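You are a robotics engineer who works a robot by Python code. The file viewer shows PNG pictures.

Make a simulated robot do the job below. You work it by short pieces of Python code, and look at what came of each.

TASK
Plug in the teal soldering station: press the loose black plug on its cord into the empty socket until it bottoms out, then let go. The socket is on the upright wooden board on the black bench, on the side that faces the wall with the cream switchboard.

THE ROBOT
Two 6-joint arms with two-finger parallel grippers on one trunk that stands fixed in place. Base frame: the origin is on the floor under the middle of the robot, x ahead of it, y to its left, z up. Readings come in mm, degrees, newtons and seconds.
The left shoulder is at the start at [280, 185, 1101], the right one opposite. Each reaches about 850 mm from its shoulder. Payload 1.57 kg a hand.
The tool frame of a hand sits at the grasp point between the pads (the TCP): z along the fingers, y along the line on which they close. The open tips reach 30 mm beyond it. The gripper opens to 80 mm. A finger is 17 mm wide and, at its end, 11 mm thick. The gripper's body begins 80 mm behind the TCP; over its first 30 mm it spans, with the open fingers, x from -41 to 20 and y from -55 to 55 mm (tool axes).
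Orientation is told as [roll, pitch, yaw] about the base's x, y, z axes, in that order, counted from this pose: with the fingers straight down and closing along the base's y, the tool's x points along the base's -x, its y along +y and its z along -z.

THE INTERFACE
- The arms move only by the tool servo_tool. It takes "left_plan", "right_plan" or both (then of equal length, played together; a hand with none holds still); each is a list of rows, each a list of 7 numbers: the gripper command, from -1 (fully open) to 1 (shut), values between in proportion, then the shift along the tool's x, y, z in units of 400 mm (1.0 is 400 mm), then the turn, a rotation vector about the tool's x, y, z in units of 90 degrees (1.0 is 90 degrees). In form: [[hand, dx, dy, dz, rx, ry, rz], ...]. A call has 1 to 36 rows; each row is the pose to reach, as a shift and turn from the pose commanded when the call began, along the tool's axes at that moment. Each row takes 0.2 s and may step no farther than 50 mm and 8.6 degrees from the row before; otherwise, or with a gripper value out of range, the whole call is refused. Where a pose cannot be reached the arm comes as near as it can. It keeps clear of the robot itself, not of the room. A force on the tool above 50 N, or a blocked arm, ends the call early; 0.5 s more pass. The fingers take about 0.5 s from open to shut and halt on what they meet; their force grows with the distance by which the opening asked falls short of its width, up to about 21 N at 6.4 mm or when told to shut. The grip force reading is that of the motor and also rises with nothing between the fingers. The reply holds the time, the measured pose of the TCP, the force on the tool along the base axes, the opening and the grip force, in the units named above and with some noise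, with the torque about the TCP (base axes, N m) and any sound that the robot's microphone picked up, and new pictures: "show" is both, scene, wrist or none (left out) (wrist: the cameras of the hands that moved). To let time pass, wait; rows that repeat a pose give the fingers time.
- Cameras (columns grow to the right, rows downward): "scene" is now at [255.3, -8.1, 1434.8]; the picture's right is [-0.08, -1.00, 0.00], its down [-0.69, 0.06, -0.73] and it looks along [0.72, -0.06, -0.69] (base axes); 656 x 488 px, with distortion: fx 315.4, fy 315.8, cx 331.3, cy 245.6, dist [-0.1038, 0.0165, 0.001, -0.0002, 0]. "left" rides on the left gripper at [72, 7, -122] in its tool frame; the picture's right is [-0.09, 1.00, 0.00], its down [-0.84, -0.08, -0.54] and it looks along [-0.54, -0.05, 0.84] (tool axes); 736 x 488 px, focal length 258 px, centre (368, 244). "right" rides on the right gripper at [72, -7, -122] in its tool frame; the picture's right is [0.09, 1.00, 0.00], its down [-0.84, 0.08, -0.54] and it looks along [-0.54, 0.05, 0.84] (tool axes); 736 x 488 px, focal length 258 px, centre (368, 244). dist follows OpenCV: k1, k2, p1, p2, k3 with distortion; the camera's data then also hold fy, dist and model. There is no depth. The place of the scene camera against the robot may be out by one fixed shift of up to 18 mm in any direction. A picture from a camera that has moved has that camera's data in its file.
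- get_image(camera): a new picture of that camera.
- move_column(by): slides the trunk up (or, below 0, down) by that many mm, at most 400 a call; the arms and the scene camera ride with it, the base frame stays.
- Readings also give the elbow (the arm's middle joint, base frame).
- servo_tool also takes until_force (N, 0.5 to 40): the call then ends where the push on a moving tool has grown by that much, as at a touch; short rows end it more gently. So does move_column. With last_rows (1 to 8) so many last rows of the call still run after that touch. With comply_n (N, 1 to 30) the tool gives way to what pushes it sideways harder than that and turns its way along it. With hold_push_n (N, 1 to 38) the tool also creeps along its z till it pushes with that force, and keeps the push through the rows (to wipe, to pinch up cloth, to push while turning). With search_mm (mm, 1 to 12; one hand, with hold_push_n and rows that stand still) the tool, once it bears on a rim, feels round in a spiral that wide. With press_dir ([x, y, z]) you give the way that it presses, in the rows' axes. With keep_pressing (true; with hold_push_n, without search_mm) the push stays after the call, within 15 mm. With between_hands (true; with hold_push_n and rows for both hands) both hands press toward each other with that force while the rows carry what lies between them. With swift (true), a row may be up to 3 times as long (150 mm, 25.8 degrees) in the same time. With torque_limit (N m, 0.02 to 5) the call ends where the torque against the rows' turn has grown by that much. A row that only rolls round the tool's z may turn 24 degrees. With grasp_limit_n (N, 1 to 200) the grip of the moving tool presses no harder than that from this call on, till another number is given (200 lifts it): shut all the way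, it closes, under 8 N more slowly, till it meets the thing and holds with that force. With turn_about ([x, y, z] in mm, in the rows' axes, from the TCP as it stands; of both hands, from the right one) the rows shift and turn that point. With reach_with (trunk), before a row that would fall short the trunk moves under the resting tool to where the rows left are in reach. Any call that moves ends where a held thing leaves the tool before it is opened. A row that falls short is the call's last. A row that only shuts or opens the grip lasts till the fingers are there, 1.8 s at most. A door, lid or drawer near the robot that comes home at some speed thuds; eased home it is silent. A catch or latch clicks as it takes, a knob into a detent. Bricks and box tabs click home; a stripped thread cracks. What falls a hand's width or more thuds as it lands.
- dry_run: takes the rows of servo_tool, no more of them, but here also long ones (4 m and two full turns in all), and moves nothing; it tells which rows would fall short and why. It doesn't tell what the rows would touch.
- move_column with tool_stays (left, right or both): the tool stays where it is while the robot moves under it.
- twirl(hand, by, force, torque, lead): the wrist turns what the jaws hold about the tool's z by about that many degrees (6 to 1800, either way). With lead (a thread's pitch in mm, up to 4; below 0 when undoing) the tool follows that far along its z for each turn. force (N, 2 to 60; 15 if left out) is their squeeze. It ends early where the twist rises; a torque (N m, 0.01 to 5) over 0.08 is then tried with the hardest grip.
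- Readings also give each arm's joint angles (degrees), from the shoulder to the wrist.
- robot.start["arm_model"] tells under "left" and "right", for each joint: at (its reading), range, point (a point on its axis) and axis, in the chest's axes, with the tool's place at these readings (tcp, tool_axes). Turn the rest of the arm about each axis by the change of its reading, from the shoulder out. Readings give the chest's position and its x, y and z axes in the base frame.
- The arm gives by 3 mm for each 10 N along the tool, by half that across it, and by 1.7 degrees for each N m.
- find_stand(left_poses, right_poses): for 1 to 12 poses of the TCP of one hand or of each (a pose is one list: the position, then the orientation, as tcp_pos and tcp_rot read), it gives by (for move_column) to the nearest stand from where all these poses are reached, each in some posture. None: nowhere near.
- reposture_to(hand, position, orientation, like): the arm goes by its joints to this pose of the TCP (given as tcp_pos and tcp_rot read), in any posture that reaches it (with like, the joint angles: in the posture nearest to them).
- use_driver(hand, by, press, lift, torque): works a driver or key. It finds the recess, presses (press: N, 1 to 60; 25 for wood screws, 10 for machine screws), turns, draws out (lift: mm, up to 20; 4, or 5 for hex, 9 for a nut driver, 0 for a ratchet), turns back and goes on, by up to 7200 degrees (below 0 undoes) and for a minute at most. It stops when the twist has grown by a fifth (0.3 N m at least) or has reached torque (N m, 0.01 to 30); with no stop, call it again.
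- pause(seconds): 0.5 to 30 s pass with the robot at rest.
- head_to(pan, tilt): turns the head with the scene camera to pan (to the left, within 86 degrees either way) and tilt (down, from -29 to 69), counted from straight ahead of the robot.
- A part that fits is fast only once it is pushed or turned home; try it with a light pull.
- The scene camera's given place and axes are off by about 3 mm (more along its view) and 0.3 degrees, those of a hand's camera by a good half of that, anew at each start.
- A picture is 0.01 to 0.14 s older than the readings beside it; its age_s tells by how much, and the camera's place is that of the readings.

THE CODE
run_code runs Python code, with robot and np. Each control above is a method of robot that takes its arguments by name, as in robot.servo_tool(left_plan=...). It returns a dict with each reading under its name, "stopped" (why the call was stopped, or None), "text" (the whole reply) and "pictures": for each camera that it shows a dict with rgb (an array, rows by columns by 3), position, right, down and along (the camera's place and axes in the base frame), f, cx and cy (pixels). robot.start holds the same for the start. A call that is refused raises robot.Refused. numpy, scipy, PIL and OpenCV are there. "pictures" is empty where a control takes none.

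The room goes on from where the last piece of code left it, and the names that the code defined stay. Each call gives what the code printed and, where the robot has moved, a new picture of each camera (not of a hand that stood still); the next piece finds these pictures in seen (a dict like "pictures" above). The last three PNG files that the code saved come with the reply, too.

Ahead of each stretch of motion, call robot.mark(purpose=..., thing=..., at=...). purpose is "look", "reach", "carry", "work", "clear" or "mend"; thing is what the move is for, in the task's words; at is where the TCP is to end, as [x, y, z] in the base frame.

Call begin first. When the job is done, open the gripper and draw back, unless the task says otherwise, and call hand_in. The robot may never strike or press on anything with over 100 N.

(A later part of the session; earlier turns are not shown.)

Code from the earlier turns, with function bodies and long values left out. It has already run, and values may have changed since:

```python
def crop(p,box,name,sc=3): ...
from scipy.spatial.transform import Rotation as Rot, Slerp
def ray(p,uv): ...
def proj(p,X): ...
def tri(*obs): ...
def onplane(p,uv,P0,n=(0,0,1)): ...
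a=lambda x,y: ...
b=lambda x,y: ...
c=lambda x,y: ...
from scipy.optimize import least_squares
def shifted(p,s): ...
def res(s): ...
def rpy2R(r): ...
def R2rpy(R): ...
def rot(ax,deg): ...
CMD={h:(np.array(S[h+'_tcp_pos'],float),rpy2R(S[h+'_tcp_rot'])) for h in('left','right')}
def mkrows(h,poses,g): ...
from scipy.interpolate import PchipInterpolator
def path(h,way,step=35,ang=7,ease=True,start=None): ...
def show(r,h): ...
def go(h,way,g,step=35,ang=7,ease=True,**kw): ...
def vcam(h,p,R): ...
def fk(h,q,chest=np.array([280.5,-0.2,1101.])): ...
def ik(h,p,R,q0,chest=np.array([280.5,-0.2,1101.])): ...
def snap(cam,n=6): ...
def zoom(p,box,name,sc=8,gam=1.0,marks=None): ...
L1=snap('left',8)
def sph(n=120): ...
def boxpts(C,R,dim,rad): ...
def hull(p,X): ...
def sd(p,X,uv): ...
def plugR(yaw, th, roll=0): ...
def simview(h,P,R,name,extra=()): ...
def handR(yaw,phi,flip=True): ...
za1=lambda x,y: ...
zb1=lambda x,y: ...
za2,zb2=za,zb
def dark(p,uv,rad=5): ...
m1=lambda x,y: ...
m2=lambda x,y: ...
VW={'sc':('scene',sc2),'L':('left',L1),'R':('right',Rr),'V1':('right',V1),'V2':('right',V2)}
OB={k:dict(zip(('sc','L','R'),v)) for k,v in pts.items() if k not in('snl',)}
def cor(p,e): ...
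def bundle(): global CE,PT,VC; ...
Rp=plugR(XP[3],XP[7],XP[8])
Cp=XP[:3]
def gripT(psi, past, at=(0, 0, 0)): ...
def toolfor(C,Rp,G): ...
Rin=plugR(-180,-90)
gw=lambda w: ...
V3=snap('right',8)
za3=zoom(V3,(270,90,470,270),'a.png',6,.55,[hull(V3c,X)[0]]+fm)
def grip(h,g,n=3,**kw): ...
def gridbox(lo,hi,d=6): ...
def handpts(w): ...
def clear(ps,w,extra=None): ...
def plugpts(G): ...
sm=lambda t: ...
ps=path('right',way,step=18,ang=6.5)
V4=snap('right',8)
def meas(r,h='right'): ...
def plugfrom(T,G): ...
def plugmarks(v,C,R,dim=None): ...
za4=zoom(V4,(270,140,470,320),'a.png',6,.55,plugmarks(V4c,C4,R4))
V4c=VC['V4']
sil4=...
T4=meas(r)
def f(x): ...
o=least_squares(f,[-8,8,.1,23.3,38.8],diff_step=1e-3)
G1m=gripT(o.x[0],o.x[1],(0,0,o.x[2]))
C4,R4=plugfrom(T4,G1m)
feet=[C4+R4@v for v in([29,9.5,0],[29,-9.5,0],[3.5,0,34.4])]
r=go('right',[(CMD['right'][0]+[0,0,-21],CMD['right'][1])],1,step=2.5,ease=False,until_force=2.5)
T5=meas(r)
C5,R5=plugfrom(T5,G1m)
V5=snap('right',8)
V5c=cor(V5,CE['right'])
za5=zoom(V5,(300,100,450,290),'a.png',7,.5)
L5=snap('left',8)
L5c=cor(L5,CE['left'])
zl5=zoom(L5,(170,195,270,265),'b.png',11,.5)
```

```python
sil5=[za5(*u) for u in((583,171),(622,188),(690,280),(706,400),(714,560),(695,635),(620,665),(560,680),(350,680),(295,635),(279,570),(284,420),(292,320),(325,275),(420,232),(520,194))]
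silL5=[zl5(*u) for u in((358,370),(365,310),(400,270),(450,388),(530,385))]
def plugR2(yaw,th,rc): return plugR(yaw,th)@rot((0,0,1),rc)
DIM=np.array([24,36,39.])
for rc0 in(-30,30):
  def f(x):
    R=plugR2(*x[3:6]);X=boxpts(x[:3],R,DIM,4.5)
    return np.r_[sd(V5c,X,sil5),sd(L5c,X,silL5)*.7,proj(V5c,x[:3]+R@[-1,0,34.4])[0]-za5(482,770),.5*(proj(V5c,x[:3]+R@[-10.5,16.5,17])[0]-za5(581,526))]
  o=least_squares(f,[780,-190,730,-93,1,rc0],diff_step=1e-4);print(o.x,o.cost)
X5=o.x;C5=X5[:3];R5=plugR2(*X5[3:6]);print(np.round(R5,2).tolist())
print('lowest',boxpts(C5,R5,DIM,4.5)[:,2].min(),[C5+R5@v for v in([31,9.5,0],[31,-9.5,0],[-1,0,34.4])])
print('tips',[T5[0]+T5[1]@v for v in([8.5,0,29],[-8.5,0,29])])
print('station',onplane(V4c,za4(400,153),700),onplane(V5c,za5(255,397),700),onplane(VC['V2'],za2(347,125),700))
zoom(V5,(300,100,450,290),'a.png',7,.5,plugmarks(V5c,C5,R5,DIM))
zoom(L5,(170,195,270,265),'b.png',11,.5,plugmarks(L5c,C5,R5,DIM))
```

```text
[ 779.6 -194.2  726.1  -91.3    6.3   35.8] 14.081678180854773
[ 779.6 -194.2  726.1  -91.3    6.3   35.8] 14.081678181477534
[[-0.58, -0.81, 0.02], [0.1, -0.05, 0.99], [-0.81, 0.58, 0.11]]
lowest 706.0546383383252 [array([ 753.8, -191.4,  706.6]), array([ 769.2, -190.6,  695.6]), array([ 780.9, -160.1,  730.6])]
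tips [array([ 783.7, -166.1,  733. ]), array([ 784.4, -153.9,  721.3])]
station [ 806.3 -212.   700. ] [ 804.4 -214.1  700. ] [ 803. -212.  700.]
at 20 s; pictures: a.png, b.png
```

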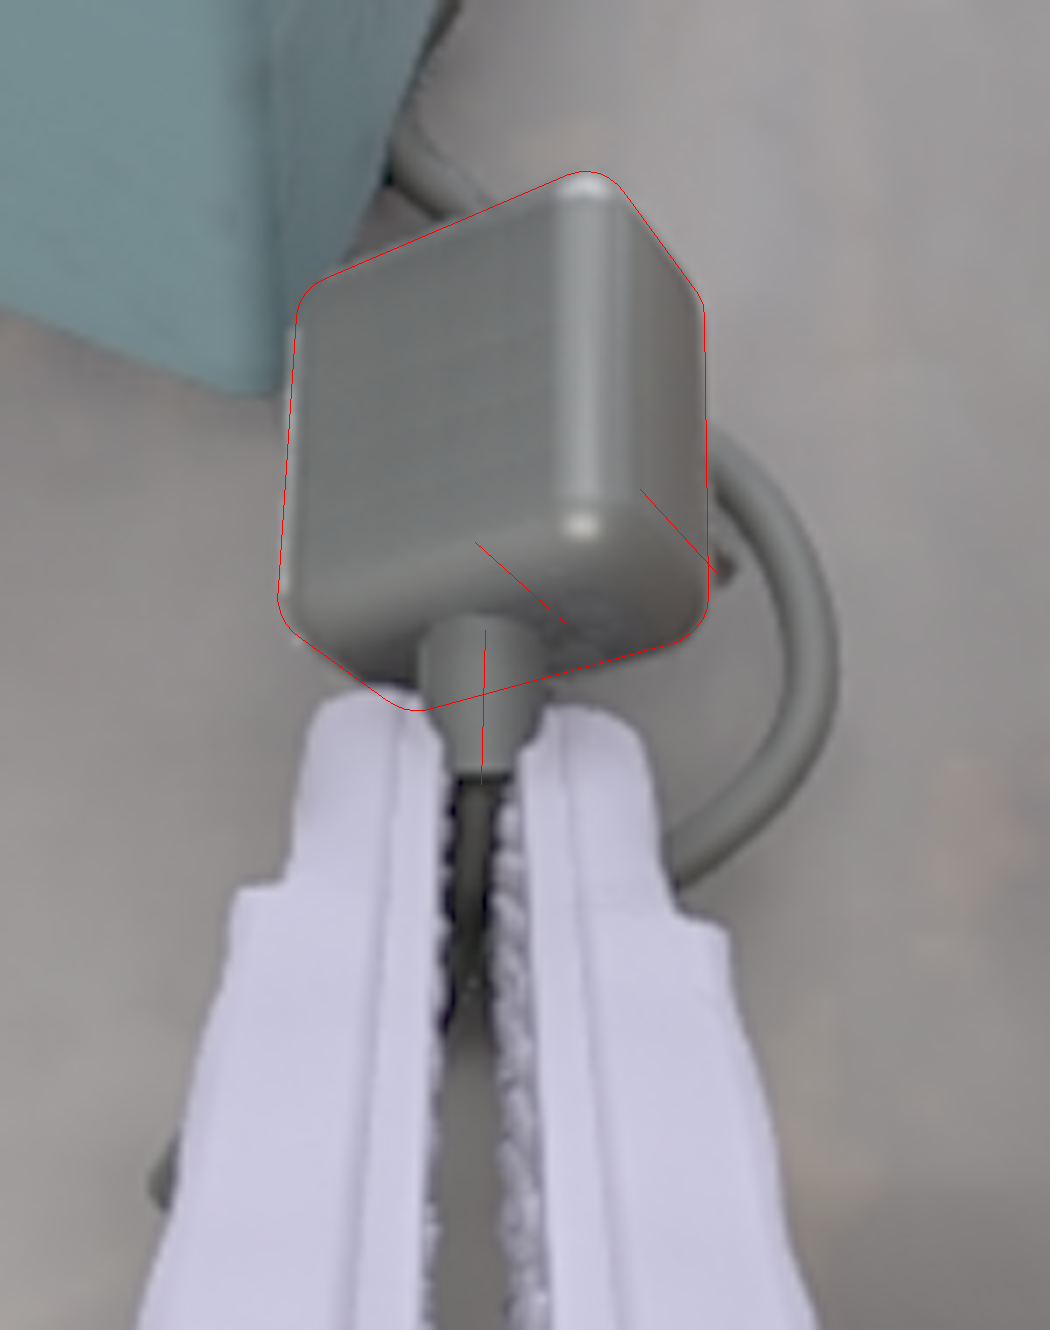

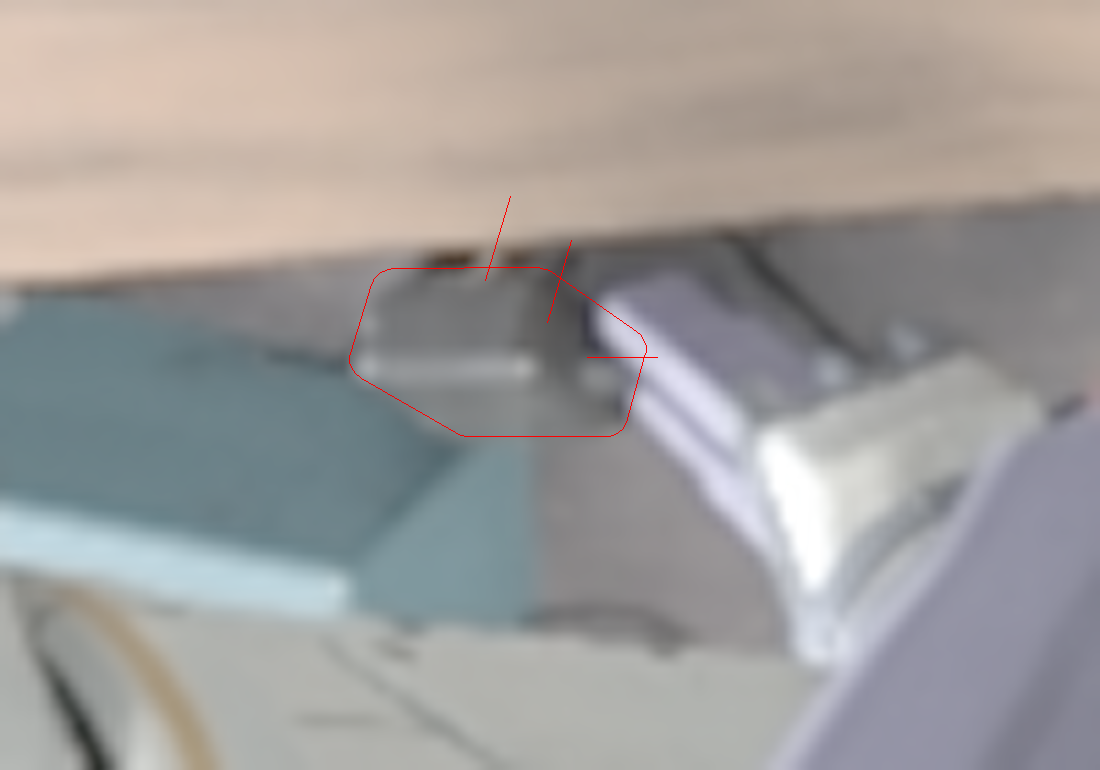

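```python
CMD['right']=(np.array([ps[-1][0][0],ps[-1][0][1],748.1]),ps[-1][1])
Pq=CMD['right'][0]+[-3,12,32]
clear([(Pq,CMD['right'][1])],6)
robot.mark(purpose='mend',thing='loose black plug',at=Pq.tolist())
r=go('right',[(Pq,CMD['right'][1])],1,step=7)
V6=snap('right',8);V6c=cor(V6,CE['right'])
za6=zoom(V6,(290,110,450,300),'a.png',6,.5)
L6=snap('left',8);L6c=cor(L6,CE['left'])
zl6=zoom(L6,(170,195,270,265),'b.png',11,.5)
```

```text
{('body', 'board'): (29.5, 0), ('body', 'sock'): (33.7, 0)}
stopped None t 22.0
  tcp_pos [783.2, -129.8, 779.6]
  tcp_rot [0.1, 43.8, 87.1]
  contact_force [-0.7, -0.8, -1.1]
  wrist_torque [0.01, 0.01, -0.01]
  width 5.3
  grasp_force 20.8
  joint angles [-22.5, 78.6, 0.0, 58.7, -41.3, 70.9, -40.4]
  chest [280.5, -0.2, 1101.0]
at 22 s; pictures: scene, right, a.png, b.png
```

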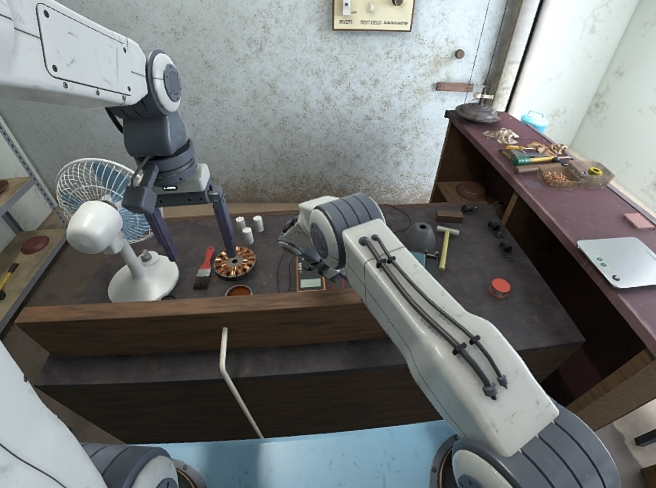

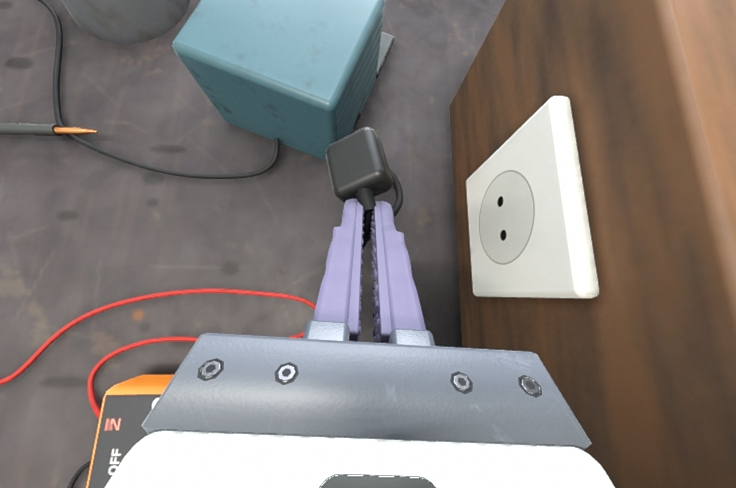

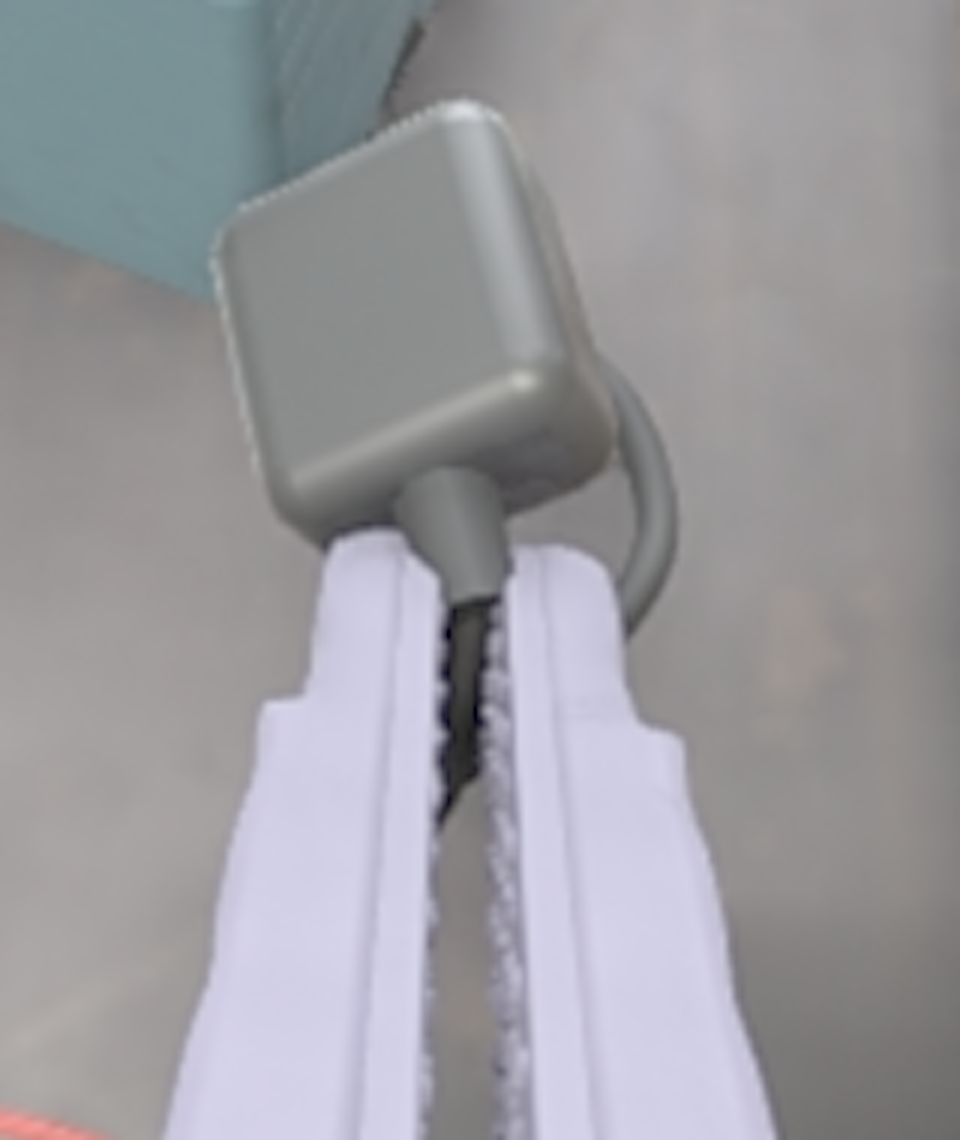

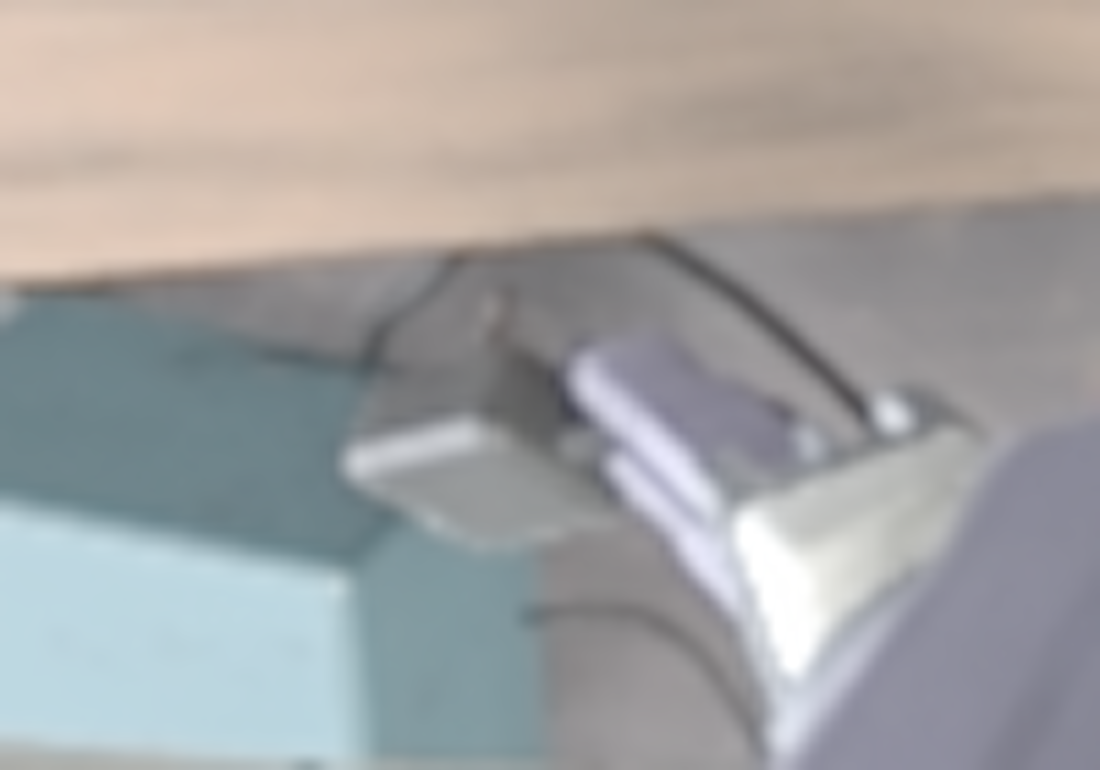

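```python
T6=meas(r)
sil6=[za6(*u) for u in((458,98),(495,115),(550,220),(590,340),(618,435),(603,472),(560,495),(515,514),(320,546),(275,503),(245,400),(213,258),(236,207),(320,162),(410,114))]
silL6=[zl6(*u) for u in((340,465),(365,400),(400,510),(480,551),(600,522))]
def f(x):
    R=plugR2(*x[3:6]);X=boxpts(x[:3],R,DIM,4.5)
    return np.r_[sd(V6c,X,sil6),sd(L6c,X,silL6)*.7,proj(V6c,x[:3]+R@[-1,0,34.4])[0]-za6(475,598),.5*(proj(V6c,x[:3]+R@[-10.5,16.5,17])[0]-za6(526,380))]
o=least_squares(f,X5+[0,10,30,0,0,0],diff_step=1e-4);print(o.x,o.cost)
X6=o.x;C6=X6[:3];R6=plugR2(*X6[3:6]);print(np.round(R6,2).tolist())
zoom(V6,(290,110,450,300),'a.png',6,.5,plugmarks(V6c,C6,R6,DIM))
def curve3d(va,ua,vb,ub):
    t=np.linspace(0,1,20)[:,None];ub=np.array(ub);cc=np.vstack([p*(1-t)+q*t for p,q in zip(ub,ub[1:])]);out=[]
    for u in ua:
        o_,v=ray(va,u);Xs=o_+np.arange(150,450,.5)[:,None]*v;Xs=Xs[(Xs[:,2]>695)&(Xs[:,2]<775)]
        d=np.linalg.norm(proj(vb,Xs)[:,None]-cc[None],axis=2).min(1);out.append((Xs[d.argmin()],d.min()))
    return out
V3c=cor(V3,CE['right'])
tip=tri((VC['V1'],za1(455,782)),(VC['V2'],za2(507,848)),(V3c,za3(610,752)));print(tip)
for u1,u2,u3 in(((425,795),(465,850),(580,765)),((315,925),(320,955),(490,835)),((185,980),(195,990),(380,873)),((145,940),(140,930),(348,840)),((215,865),(205,857),(420,735))):
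    X,e=tri((VC['V1'],za1(*u1)),(VC['V2'],za2(*u2)),(V3c,za3(*u3)));print(X,e,Rp.T@(X-Cp))
```

```text
[ 785.7 -183.2  753.7  -77.3    9.5   24.8] 7.434979783766256
[[-0.44, -0.87, -0.22], [0.05, -0.27, 0.96], [-0.9, 0.41, 0.16]]
(array([ 727.3, -222.9,  745.1]), [0.2, 0.3, 0.1])
[ 727.4 -218.3  745.3] [0.4, 1.3, 1.1] [-0.5 -4.7 36.5]
[ 716.1 -200.2  746.2] [0.5, 0.4, 0.5] [  8.4 -16.9  51.5]
[ 716.4 -181.9  749.2] [0.8, 1.0, 0.4] [ 10.5 -34.1  58.2]
[ 721.4 -177.2  743.5] [0.2, 2.5, 2.4] [ 14.6 -39.8  52.7]
[ 722.2 -189.3  729.2] [1.5, 1.3, 1.0] [ 23.4 -27.8  41.3]
at 22 s; pictures: a.png
```

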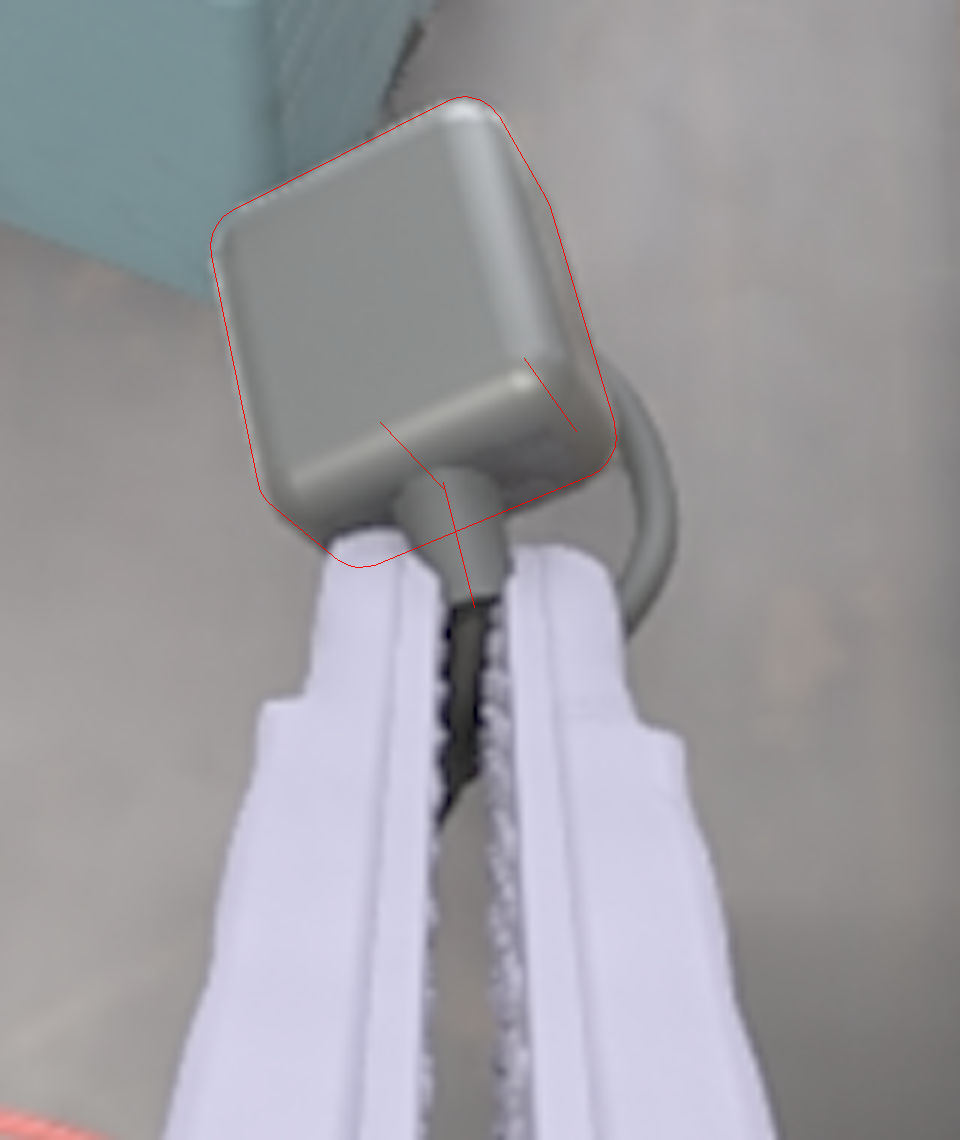

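```python
GR=(R6.T@(T6[0]-C6),R6.T@T6[1])
SOCK=(PT['hA']+PT['hB'])/2
GL=gripT(86,13,(-1.5,0,0))
Ch=np.array([786,-168,835.]);Rh=plugR(92,-16)
TRh=toolfor(Ch,Rh,GR);TLh=toolfor(Ch,Rh,GL);TLp=(TLh[0]-55*TLh[1][:,2],TLh[1])
print(TRh[0],R2rpy(TRh[1]),TLh[0],R2rpy(TLh[1]))
def pathn(h,way,n,t0=0,t1=1,start=None):
    d=path(h,way,step=2,ang=.4,ease=False,start=start);d=[start or CMD[h]]+d
    def prof(t):
        t=np.clip((t-t0)/(t1-t0),0,1);a_=.12
        return (t*t/(2*a_) if t<a_ else (1-a_)-(1-t)**2/(2*a_) if t>1-a_ else t-a_/2)/(1-a_)
    return [d[int(round(prof((i+1)/n)*(len(d)-1)))] for i in range(n)]
def steps(h,ps):
    W=[CMD[h]]+ps
    print(h,'max step',max(np.linalg.norm(a[0]-b[0]) for a,b in zip(W,W[1:])).round(1),max(np.degrees(Rot.from_matrix(a[1].T@b[1]).magnitude()) for a,b in zip(W,W[1:])).round(1))
n=35
pr=pathn('right',[([800,-175,850],handR(-5,8,False)),TRh],n)
pl=pathn('left',[([735,85,985],rot((1,0,0),-30)@rpy2R([0,0,-45])),TLp],n,.3,1)
steps('right',pr);steps('left',pl)
clear(pr,6,plugpts(GR));clear(pl+[TLh],60)
for h,pp in(('right',pr),('left',pl)):
    q=r[h+'_joint angles']
    for i,(p,R) in enumerate(pp):
        q,e=ik(h,p,R,q)
        if i%5==4:print(h,i,p,q,round(e,1),fk(h,q)[2][5])
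print(robot.dry_run(right_plan=mkrows('right',pr+[TRh],1),left_plan=mkrows('left',pl+[TLh],gw(60)))['text'])
cur=TLp
for T in(TLh,toolfor(SOCK+[12+25,0,0],Rin,GL),toolfor(SOCK+[12,0,0],Rin,GL)):
    for p,R in path('left',[T],start=cur): q,e=ik('left',p,R,q)
    cur=T;print(T[0],R2rpy(T[1]),q,round(e,1))
```

```text
[ 786.7 -227.3  838. ] [ -52.2   50.8 -141.9] [ 785.5 -152.4  842.3] [  0. -70. -88.]
right max step 8.6 7.2
left max step 22.7 5.6
{('body', 'board'): (30.1, 0), ('body', 'sock'): (34.6, 0), ('plug', 'stat'): (8.9, 2), ('plug', 'sock'): (21.7, 22), ('plug', 'board'): (33.2, 22), ('body', 'stat'): (38.8, 34)}
{('cam', 'board'): (25.3, 29), ('fing', 'sock'): (33.0, 35), ('body', 'board'): (28.3, 35), ('body', 'sock'): (39.8, 35), ('cam', 'meter'): (39.2, 35)}
right 4 [ 787.3 -138.   801.9] [-18.3  76.6   0.   54.  -31.7  75.  -32.7] 0.0 [823.7  -5.8 980.2]
right 9 [ 795.9 -155.3  833.6] [-10.1  71.    0.   53.6 -16.3  74.8 -15.7] 0.0 [ 853.6  -83.1 1038.7]
right 14 [ 799.9 -172.   849.5] [-2.2 62.3  0.  65.8 -1.8 62.   2.3] 0.0 [ 838.7 -164.2 1071. ]
right 19 [ 799.5 -187.9  849.8] [ 5.1 73.6  0.  44.3 11.2 84.  19.4] 0.0 [ 877.4 -238.5 1054.8]
right 24 [ 797.1 -203.6  848.2] [ 13.1  91.9   0.   13.1  27.6 108.4  46.6] 7.1 [ 882.3 -324.8 1013.6]
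right 29 [ 791.7 -218.7  843.2] [ 20.8  97.1   0.   13.1  45.3 109.7  72.5] 4.5 [ 848.  -401.4  958. ]
right 34 [ 786.7 -227.3  838. ] [ 25.   90.1   0.   35.2  52.5 100.1  77.4] 0.0 [ 812.1 -433.1  925.2]
left 4 [ 606.5  161.7 1106.4] [ -4.1   2.4   0.  113.7  -0.   63.8   4.1] 0.0 [ 606.1  161.7 1331.4]
left 9 [ 606.5  161.7 1106.4] [ -4.1   2.4   0.  113.7  -0.   63.8   4.1] 0.0 [ 606.1  161.7 1331.4]
left 14 [ 653.4  147.7 1070.4] [ -0.6  10.9   0.  111.1  10.3  55.8 -17.9] 0.0 [ 643.4  181.2 1292.6]
left 19 [ 716.7  107.2 1010.8] [  1.7  27.3   0.  102.6  30.3  52.7 -55.7] 0.0 [ 708.6  197.3 1216.9]
left 24 [752.3  52.1 954.1] [  1.2  41.    0.   98.4  53.6  52.1 -94.1] 0.0 [ 739.3  194.6 1127.7]
left 29 [777.1 -29.9 899. ] [  -3.1   57.3    0.    91.    78.2   58.5 -130.9] 0.0 [ 758.7  159.2 1019.6]
left 34 [ 783.7 -100.8  861.1] [  -8.5   71.6    0.    77.9   88.4   67.5 -147.3] 0.0 [776.3 110.5 938. ]
right hand would fall short: row 24, 25, 26, 27, 28, 29, 30, 31, 32 (row 24: the arm is stretched; short by 4.0 mm and 7.0 degrees; another posture of the arm reaches the last pose; with reach_with the robot looks for a place from which the rows are in reach)
[ 785.5 -152.4  842.3] [  0. -70. -88.] [ -14.2   76.     0.    71.7   92.4   64.6 -145.3] 0.0
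[ 748.1 -139.7  800.4] [0. 4. 0.] [-33.9  72.7   0.   52.8   2.6  57.9  32.4] 0.0
[ 723.1 -139.7  800.4] [0. 4. 0.] [-35.3  68.3   0.   62.7   2.9  52.3  33.4] 0.0
at 22 s; pictures: scene
```

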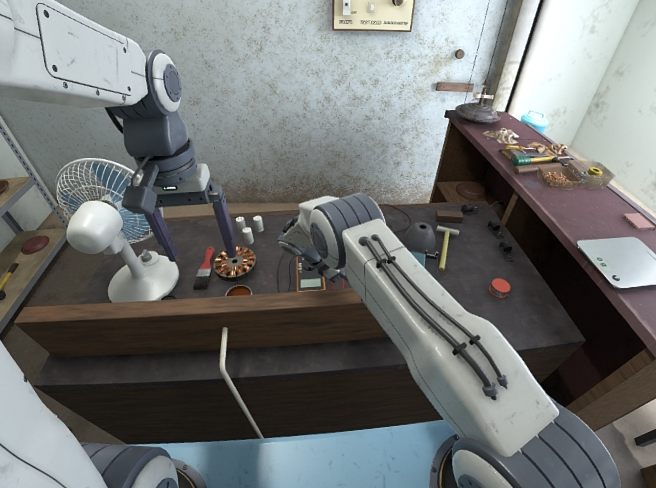

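```python
Ch=np.array([786,-165,835.]);Rh=plugR(89,-16)
TRh=toolfor(Ch,Rh,GR);TLh=toolfor(Ch,Rh,GL);TLp=(TLh[0]-58*TLh[1][:,2],TLh[1])
l0,l1=-44,67
Sl=Slerp([0,1],Rot.from_matrix([rot((1,0,0),-l0)@CMD['right'][1],rot((1,0,0),-l1)@TRh[1]]))
wr=[]
for t,p in((.25,[790,-146,822]),(.5,[794,-168,846]),(.75,[792,-197,847])):
    wr.append((p,rot((1,0,0),l0+(l1-l0)*t)@Sl(t).as_matrix()));print(R2rpy(wr[-1][1]))
n=32
pr=pathn('right',wr+[TRh],n)
pl=pathn('left',[([745,85,990],rot((1,0,0),-30)@rpy2R([0,0,-50])),TLp],n,.3,1)
steps('right',pr);steps('left',pl)
clear(pr,6,plugpts(GR));clear(pl+[TLh],60)
print(robot.dry_run(right_plan=mkrows('right',pr+[TRh],1),left_plan=mkrows('left',pl+[TLh],gw(60)))['text'])
```

```text
[ 11.2  11.4 126.4]
[-11.   -6.2 164.2]
[ -38.7   10.8 -161.5]
right max step 7.1 6.8
left max step 26.9 6.0
{('body', 'board'): (23.5, 4), ('body', 'sock'): (34.0, 0), ('plug', 'stat'): (3.9, 6), ('body', 'stat'): (38.9, 31)}
{('cam', 'board'): (35.5, 27), ('fing', 'sock'): (32.8, 32), ('body', 'board'): (34.2, 32), ('cam', 'meter'): (39.2, 32)}
right hand would fall short: row 16, 17, 18, 19, 20, 21, 22, 23, 24, 25, 26, 27, 28, 29, 30, 31, 32, 33 (row 16: joint 6 at its end (1 is at the shoulder); short by 3.0 mm and 3.0 degrees; another posture of the arm reaches the last pose; with reach_with the robot looks for a place from which the rows are in reach)
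at 22 s; pictures: scene
```

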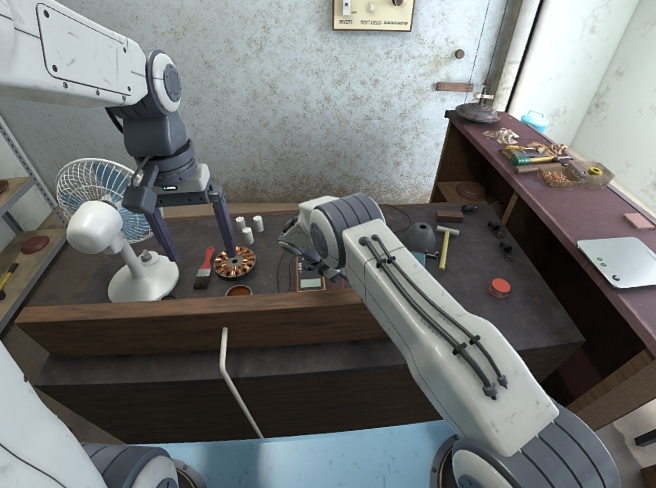

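```python
e0=R2rpy(rot((1,0,0),-l0)@CMD['right'][1]);e1=R2rpy(rot((1,0,0),-l1)@TRh[1]);print(e0,e1)
wr=[]
Pw=PchipInterpolator([0,.25,.5,.75,1],np.array([CMD['right'][0],[789,-142,824],[794,-166,846],[792,-196,847],TRh[0]]))
for t in np.arange(1,8)/8:
    wr.append((Pw(t),rot((1,0,0),l0+(l1-l0)*t)@rpy2R(e0+(e1-e0)*t)))
n=36
pr=pathn('right',wr+[TRh],n)
pl=pathn('left',[([745,85,990],rot((1,0,0),-30)@rpy2R([0,0,-50])),TLp],n,.3,1)
steps('right',pr);steps('left',pl)
clear(pr,6,plugpts(GR));clear(pl+[TLh],60)
print(robot.dry_run(right_plan=mkrows('right',pr[1:]+[TRh],1),left_plan=mkrows('left',pl[1:]+[TLh],gw(60)))['text'])
print([round(np.linalg.norm((lambda C,R:C+R@[8.4,-17,51.5])(*plugfrom(T,GR))-[778,-232,706])) for T in pr[::3]])
```

```text
[ 2.1  0.  87.8] [  -3.3   -1.8 -121.1]
right max step 6.6 7.6
left max step 23.6 5.2
{('body', 'board'): (29.5, 0), ('body', 'sock'): (34.1, 0), ('plug', 'stat'): (11.3, 3), ('plug', 'sock'): (34.3, 14), ('body', 'stat'): (38.9, 35)}
{('cam', 'board'): (37.3, 30), ('fing', 'sock'): (32.8, 36), ('body', 'board'): (34.2, 36), ('cam', 'meter'): (39.2, 36)}
right hand would fall short: row 30 (row 30: the arm is stretched; short by 4.0 mm and 335.0 degrees; another posture of the arm reaches the last pose; with reach_with the robot looks for a place from which the rows are in reach)
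[114, 120, 129, 137, 141, 140, 134, 125, 118, 112, 109, 109]
at 22 s; pictures: scene
```

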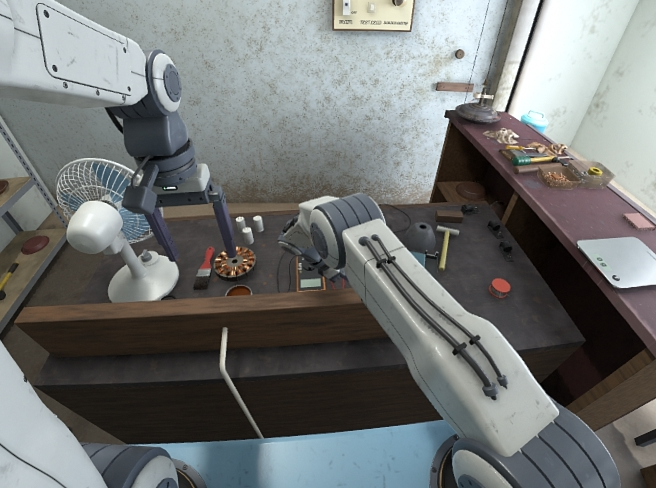

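```python
def mkrows(h,poses,g):
    p0,Ra=CMD[h];rows=[];prev=np.zeros(3)
    gs=g if np.ndim(g) else [g]*len(poses)
    for (p,R),gg in zip(poses,gs):
        v=Rot.from_matrix(Ra.T@R).as_rotvec();nv=np.linalg.norm(v)
        if nv>1e-6:
            alt=v*(1-2*np.pi/nv)
            if np.linalg.norm(alt-prev)<np.linalg.norm(v-prev): v=alt
        prev=v
        rows.append([float(gg)]+list(map(float,Ra.T@(p-p0)/400))+list(map(float,v/(np.pi/2))))
    return rows
rows=np.array(mkrows('right',pr,1));print(np.linalg.norm(np.diff(rows[:,4:],axis=0),axis=1).max()*90)
print(robot.dry_run(right_plan=mkrows('right',pr[1:]+[TRh],1),left_plan=mkrows('left',pl[1:]+[TLh],gw(60)))['text'])
```

```text
11.399307950659022
every row is in reach
at 22 s; pictures: scene
```

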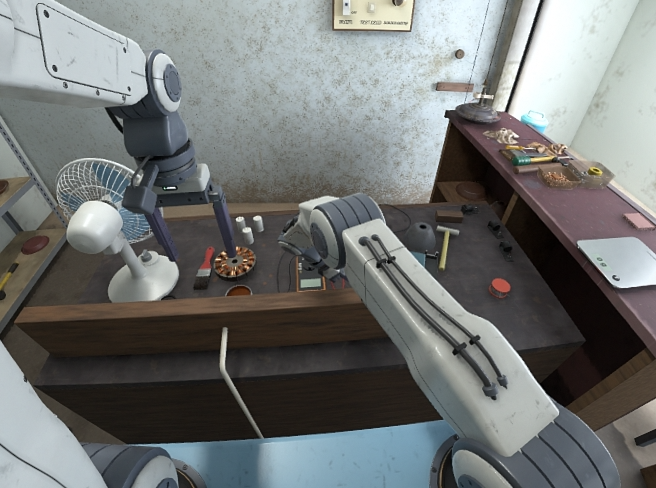

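```python
robot.mark(purpose='mend',thing='loose black plug',at=TRh[0].tolist())
gl=[-1+(gw(60)+1)*sm((i-10)/15) for i in range(n)]
try:
    r=robot.servo_tool(right_plan=mkrows('right',pr,1),left_plan=mkrows('left',pl,gl))
    show(r,'right');show(r,'left')
    for h,pp in(('right',pr),('left',pl)): CMD[h]=pp[-1] if not r['stopped'] else meas(r,h)
    V7=snap('right',8);V7c=cor(V7,CE['right']);L7=snap('left',8);L7c=cor(L7,CE['left'])
    C7,R7=plugfrom(meas(r),GR)
    za7=zoom(V7,(280,80,460,260),'a.png',6,.6,plugmarks(V7c,C7,R7,DIM))
    zl7=zoom(L7,(300,90,440,230),'b.png',8,.6,plugmarks(L7c,C7,R7,DIM))
except robot.Refused as e: print('refused',e)
```

```text
stopped None t 29.6
  tcp_pos [785.0, -224.9, 837.3]
  tcp_rot [-52.2, 50.7, -144.7]
  contact_force [-0.7, -0.6, -1.1]
  wrist_torque [-0.04, -0.09, 0.01]
  width 5.3
  grasp_force 21.2
  joint angles [25.4, 86.7, 0.0, 43.3, 53.6, 95.8, 74.9]
  chest [280.6, -0.2, 1101.0]
stopped None t 29.6
  tcp_pos [787.9, -91.9, 861.5]
  tcp_rot [-0.2, -70.2, -90.7]
  contact_force [-0.5, -0.1, -0.3]
  wrist_torque [0.02, 0.0, 0.06]
  width 61.9
  grasp_force 0.0
  joint angles [-7.4, 73.3, 0.0, 73.2, 83.8, 70.1, -144.2]
  chest [280.6, -0.2, 1101.0]
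at 30 s; pictures: scene, right, left, a.png, b.png
```

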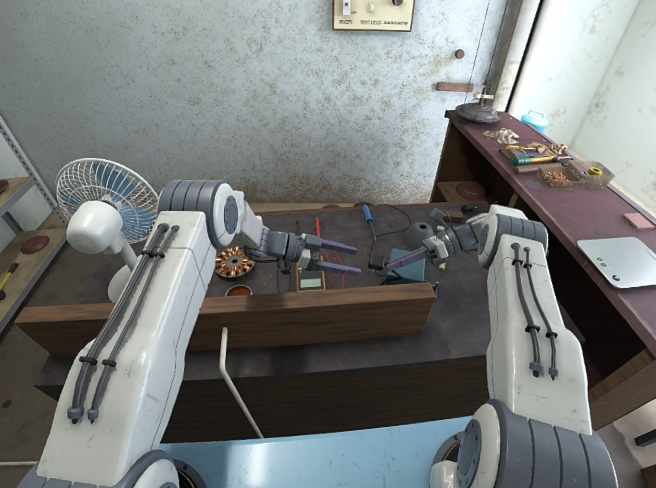

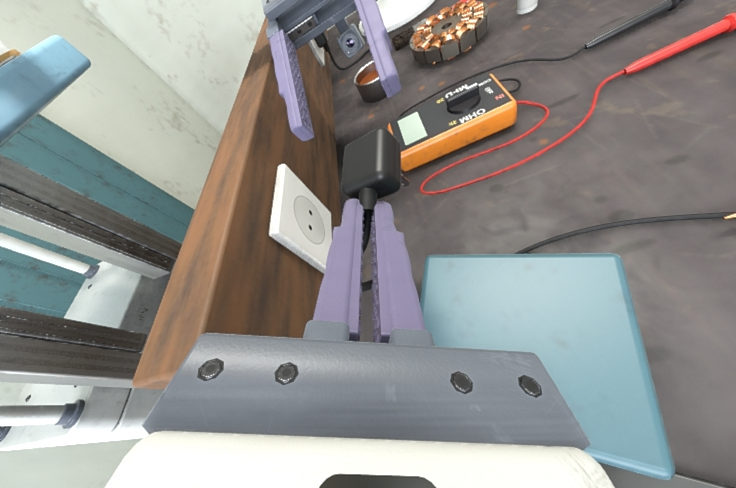

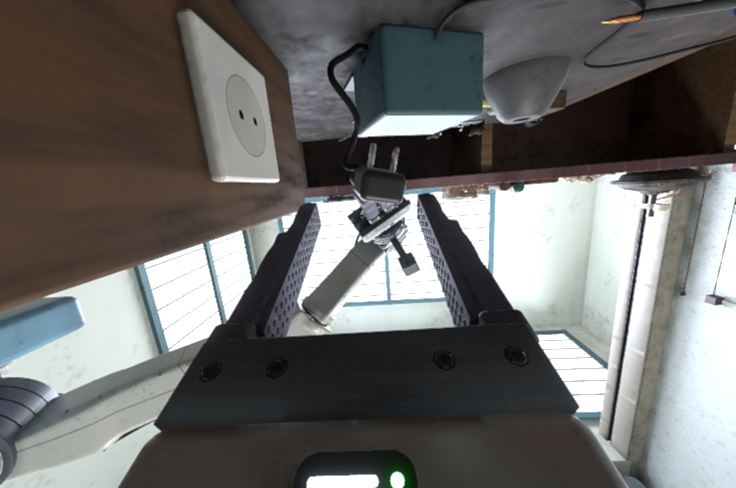

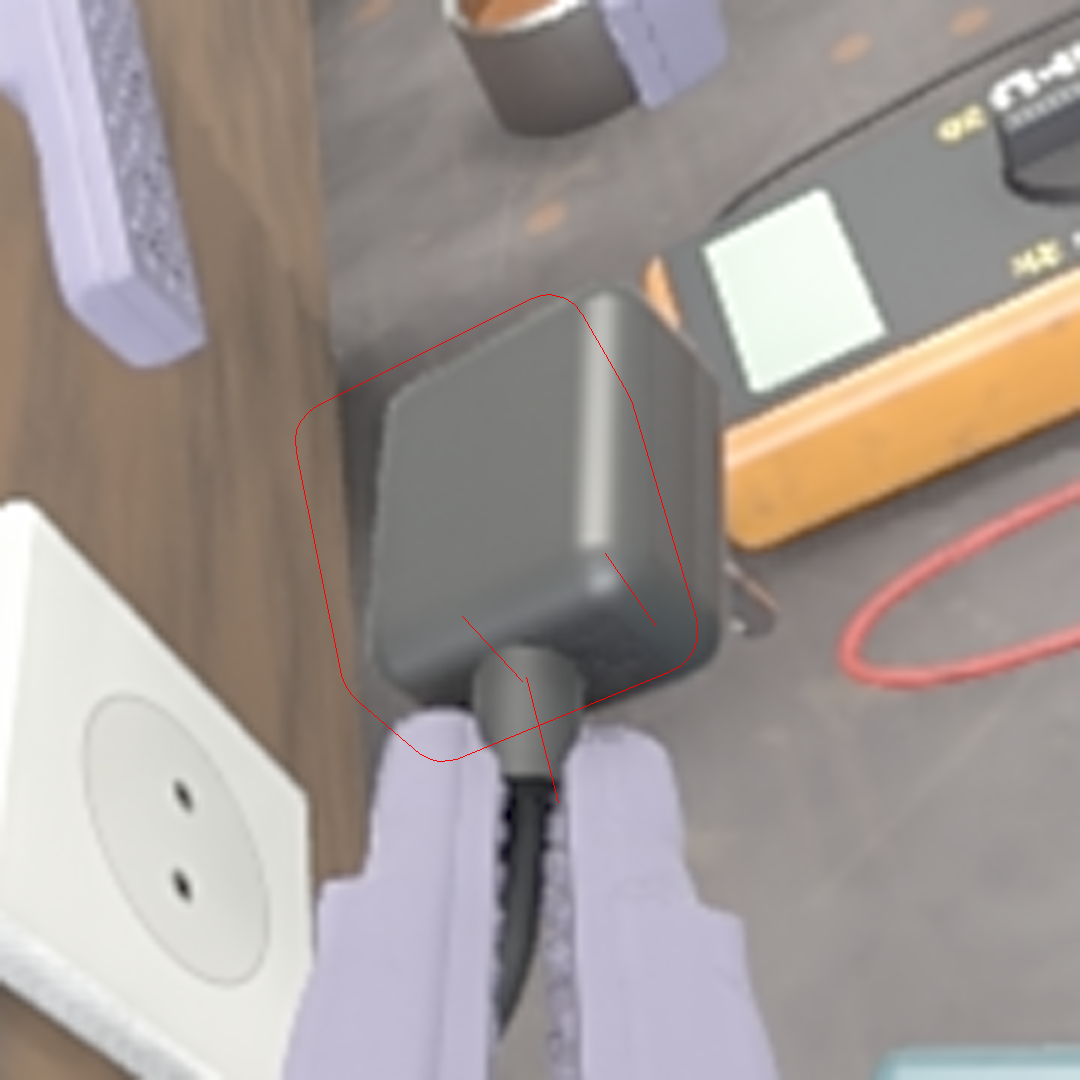

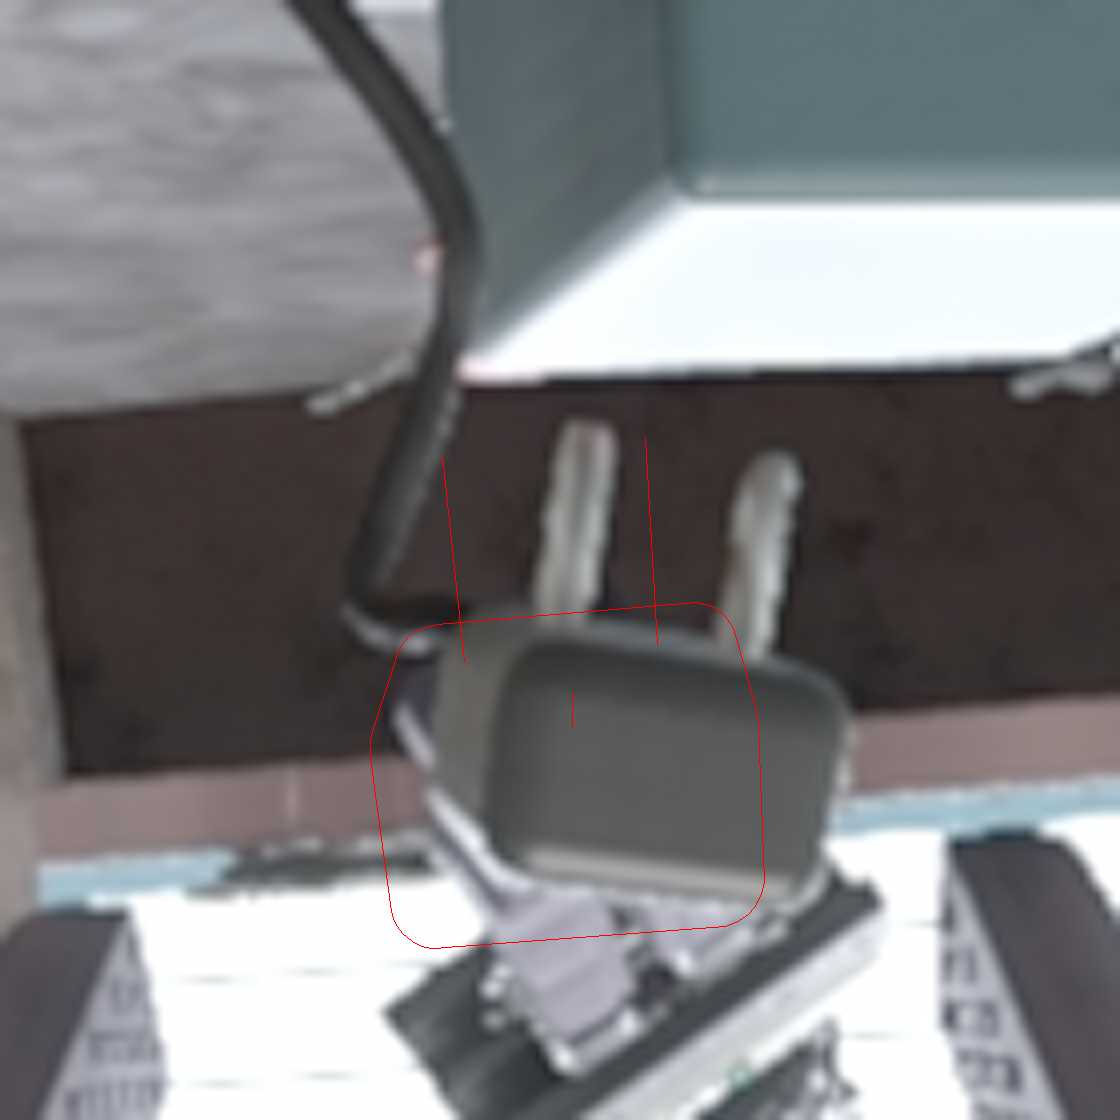

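```python
zfl=zoom(L1,(260,180,480,260),'c.png',6)
VW['V7']=('right',V7);VW['L7']=('left',L7)
OB['hA']['V7']=dark(V7,za7(183,795),5);OB['hB']['V7']=dark(V7,za7(182,886),5)
OB['hA']['L7']=dark(L7,(241,114),7);OB['hB']['L7']=dark(L7,(255,121),7)
OB['d1']['V7']=za7(823,188);OB['d2']['V7']=za7(887,333);OB['d3']['V7']=za7(757,395);OB['d4']['V7']=za7(704,248)
bundle();V7c,L7c=VC['V7'],VC['L7']
sil7=[za7(*u) for u in((605,285),(645,300),(712,382),(724,480),(726,600),(712,660),(640,692),(395,710),(368,655),(376,520),(388,415),(412,382),(500,333),(570,297))]
silL7=[zl7(*u) for u in((440,660),(432,770),(490,845),(540,880),(650,892),(790,903),(828,870),(852,730),(830,680),(700,640),(620,622),(480,610))]
def f(x):
    R=plugR2(*x[3:6]);X=boxpts(x[:3],R,x[6:9],4.5);P=lambda v:x[:3]+R@v
    return np.r_[sd(V7c,X,sil7),sd(L7c,X,silL7),.5*(proj(V7c,P([-1,0,34.4]))[0]-za7(530,770)),
      proj(L7c,P([x[9],-9.5,0]))[0]-zl7(588,432),proj(L7c,P([x[9],9.5,0]))[0]-zl7(777,462),proj(V7c,P([x[9],9.5,0]))[0]-za7(762,622)]
o=least_squares(f,[*C7,80,-16,10,*DIM,31],diff_step=1e-4);print(o.x,o.cost)
X7=o.x;C7=X7[:3];R7=plugR2(*X7[3:6]);print(np.round(R7,2).tolist())
zoom(V7,(280,80,460,260),'a.png',5,.6,plugmarks(V7c,C7,R7,X7[6:9]))
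zoom(L7,(300,90,440,230),'b.png',6,.6,plugmarks(L7c,C7,R7,X7[6:9]))
```

```text
cost 32.01192571078254 195 [ 0.24 -2.17]
{'scene': array([-0.67, -2.3 ,  4.49, -0.23,  0.1 ,  0.19]), 'left': array([ 0.07,  0.85, -0.59,  0.06,  0.05, -0.37]), 'right': array([ 1.  , -1.2 ,  2.54,  0.08,  0.13, -0.05])}
{'sc': array([-0.  , -0.01,  0.01, -0.02,  0.01,  0.01]), 'L': array([-0.05, -0.16, -0.11,  0.05, -0.01, -0.04]), 'R': array([ 0.3 , -0.02,  0.02,  0.02,  0.05,  0.  ]), 'V1': array([ 0.34, -0.04, -0.15,  0.02,  0.04,  0.06]), 'V2': array([-0.6 ,  0.07,  0.05, -0.01, -0.08, -0.07]), 'V4': array([-0.2 , -0.11,  0.12,  0.01, -0.02, -0.01]), 'V7': array([ 0.04,  0.36,  0.07, -0.06,  0.01, -0.01]), 'L7': array([ 0.06,  0.22,  0.1 , -0.04,  0.02, -0.01])}
btn [ 656.7 -278.   858.5] [0.3, 0.4, 0.3, 0.5, 0.3]
btf [ 698.5 -277.2  858.2] [0.2, 0.5, 0.9, 0.3, 0.3]
bbn [ 657.1 -278.2  699.4] [0.7, 0.5, 0.2]
snr [ 774.3 -301.8  770.4] [0.4, 0.4, 0.3]
sfr [ 874.  -338.3  771.7] [0.6, 0.6, 0.2]
cable [651.9 200.6 800.6] [0.6, 0.4, 0.2]
bbf [ 696.5 -278.8  697.7] [0.0, 0.0]
hA [ 708.8 -129.7  784.6] [0.0, 0.0, 0.0, 0.1, 0.1]
hB [ 708.7 -148.7  784.4] [0.0, 0.1, 0.0, 0.1, 0.1]
pl [710.  -98.4 746.5] [0.1, 0.1]
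d1 [841.3  28.9 732.7] [0.1, 0.1, 0.1, 1.1, 0.1]
d2 [841.6 -27.8 732.5] [0.3, 0.1, 0.2, 0.6, 0.2]
d3 [813.  -27.3 731.7] [0.1, 0.2, 0.6, 0.3, 0.3]
d4 [812.7  29.8 731.7] [0.2, 0.2, 0.2, 0.6, 0.3]
spot [865.2 133.  702.9] [0.2, 0.1]
[ 793.4 -169.4  834.5   77.3   -8.1   12.8   22.3   35.2   40.5   29.5] 8.747228127516216
[[0.25, 0.94, -0.22], [0.09, -0.24, -0.97], [-0.97, 0.22, -0.14]]
at 30 s; pictures: c.png, a.png, b.png
```

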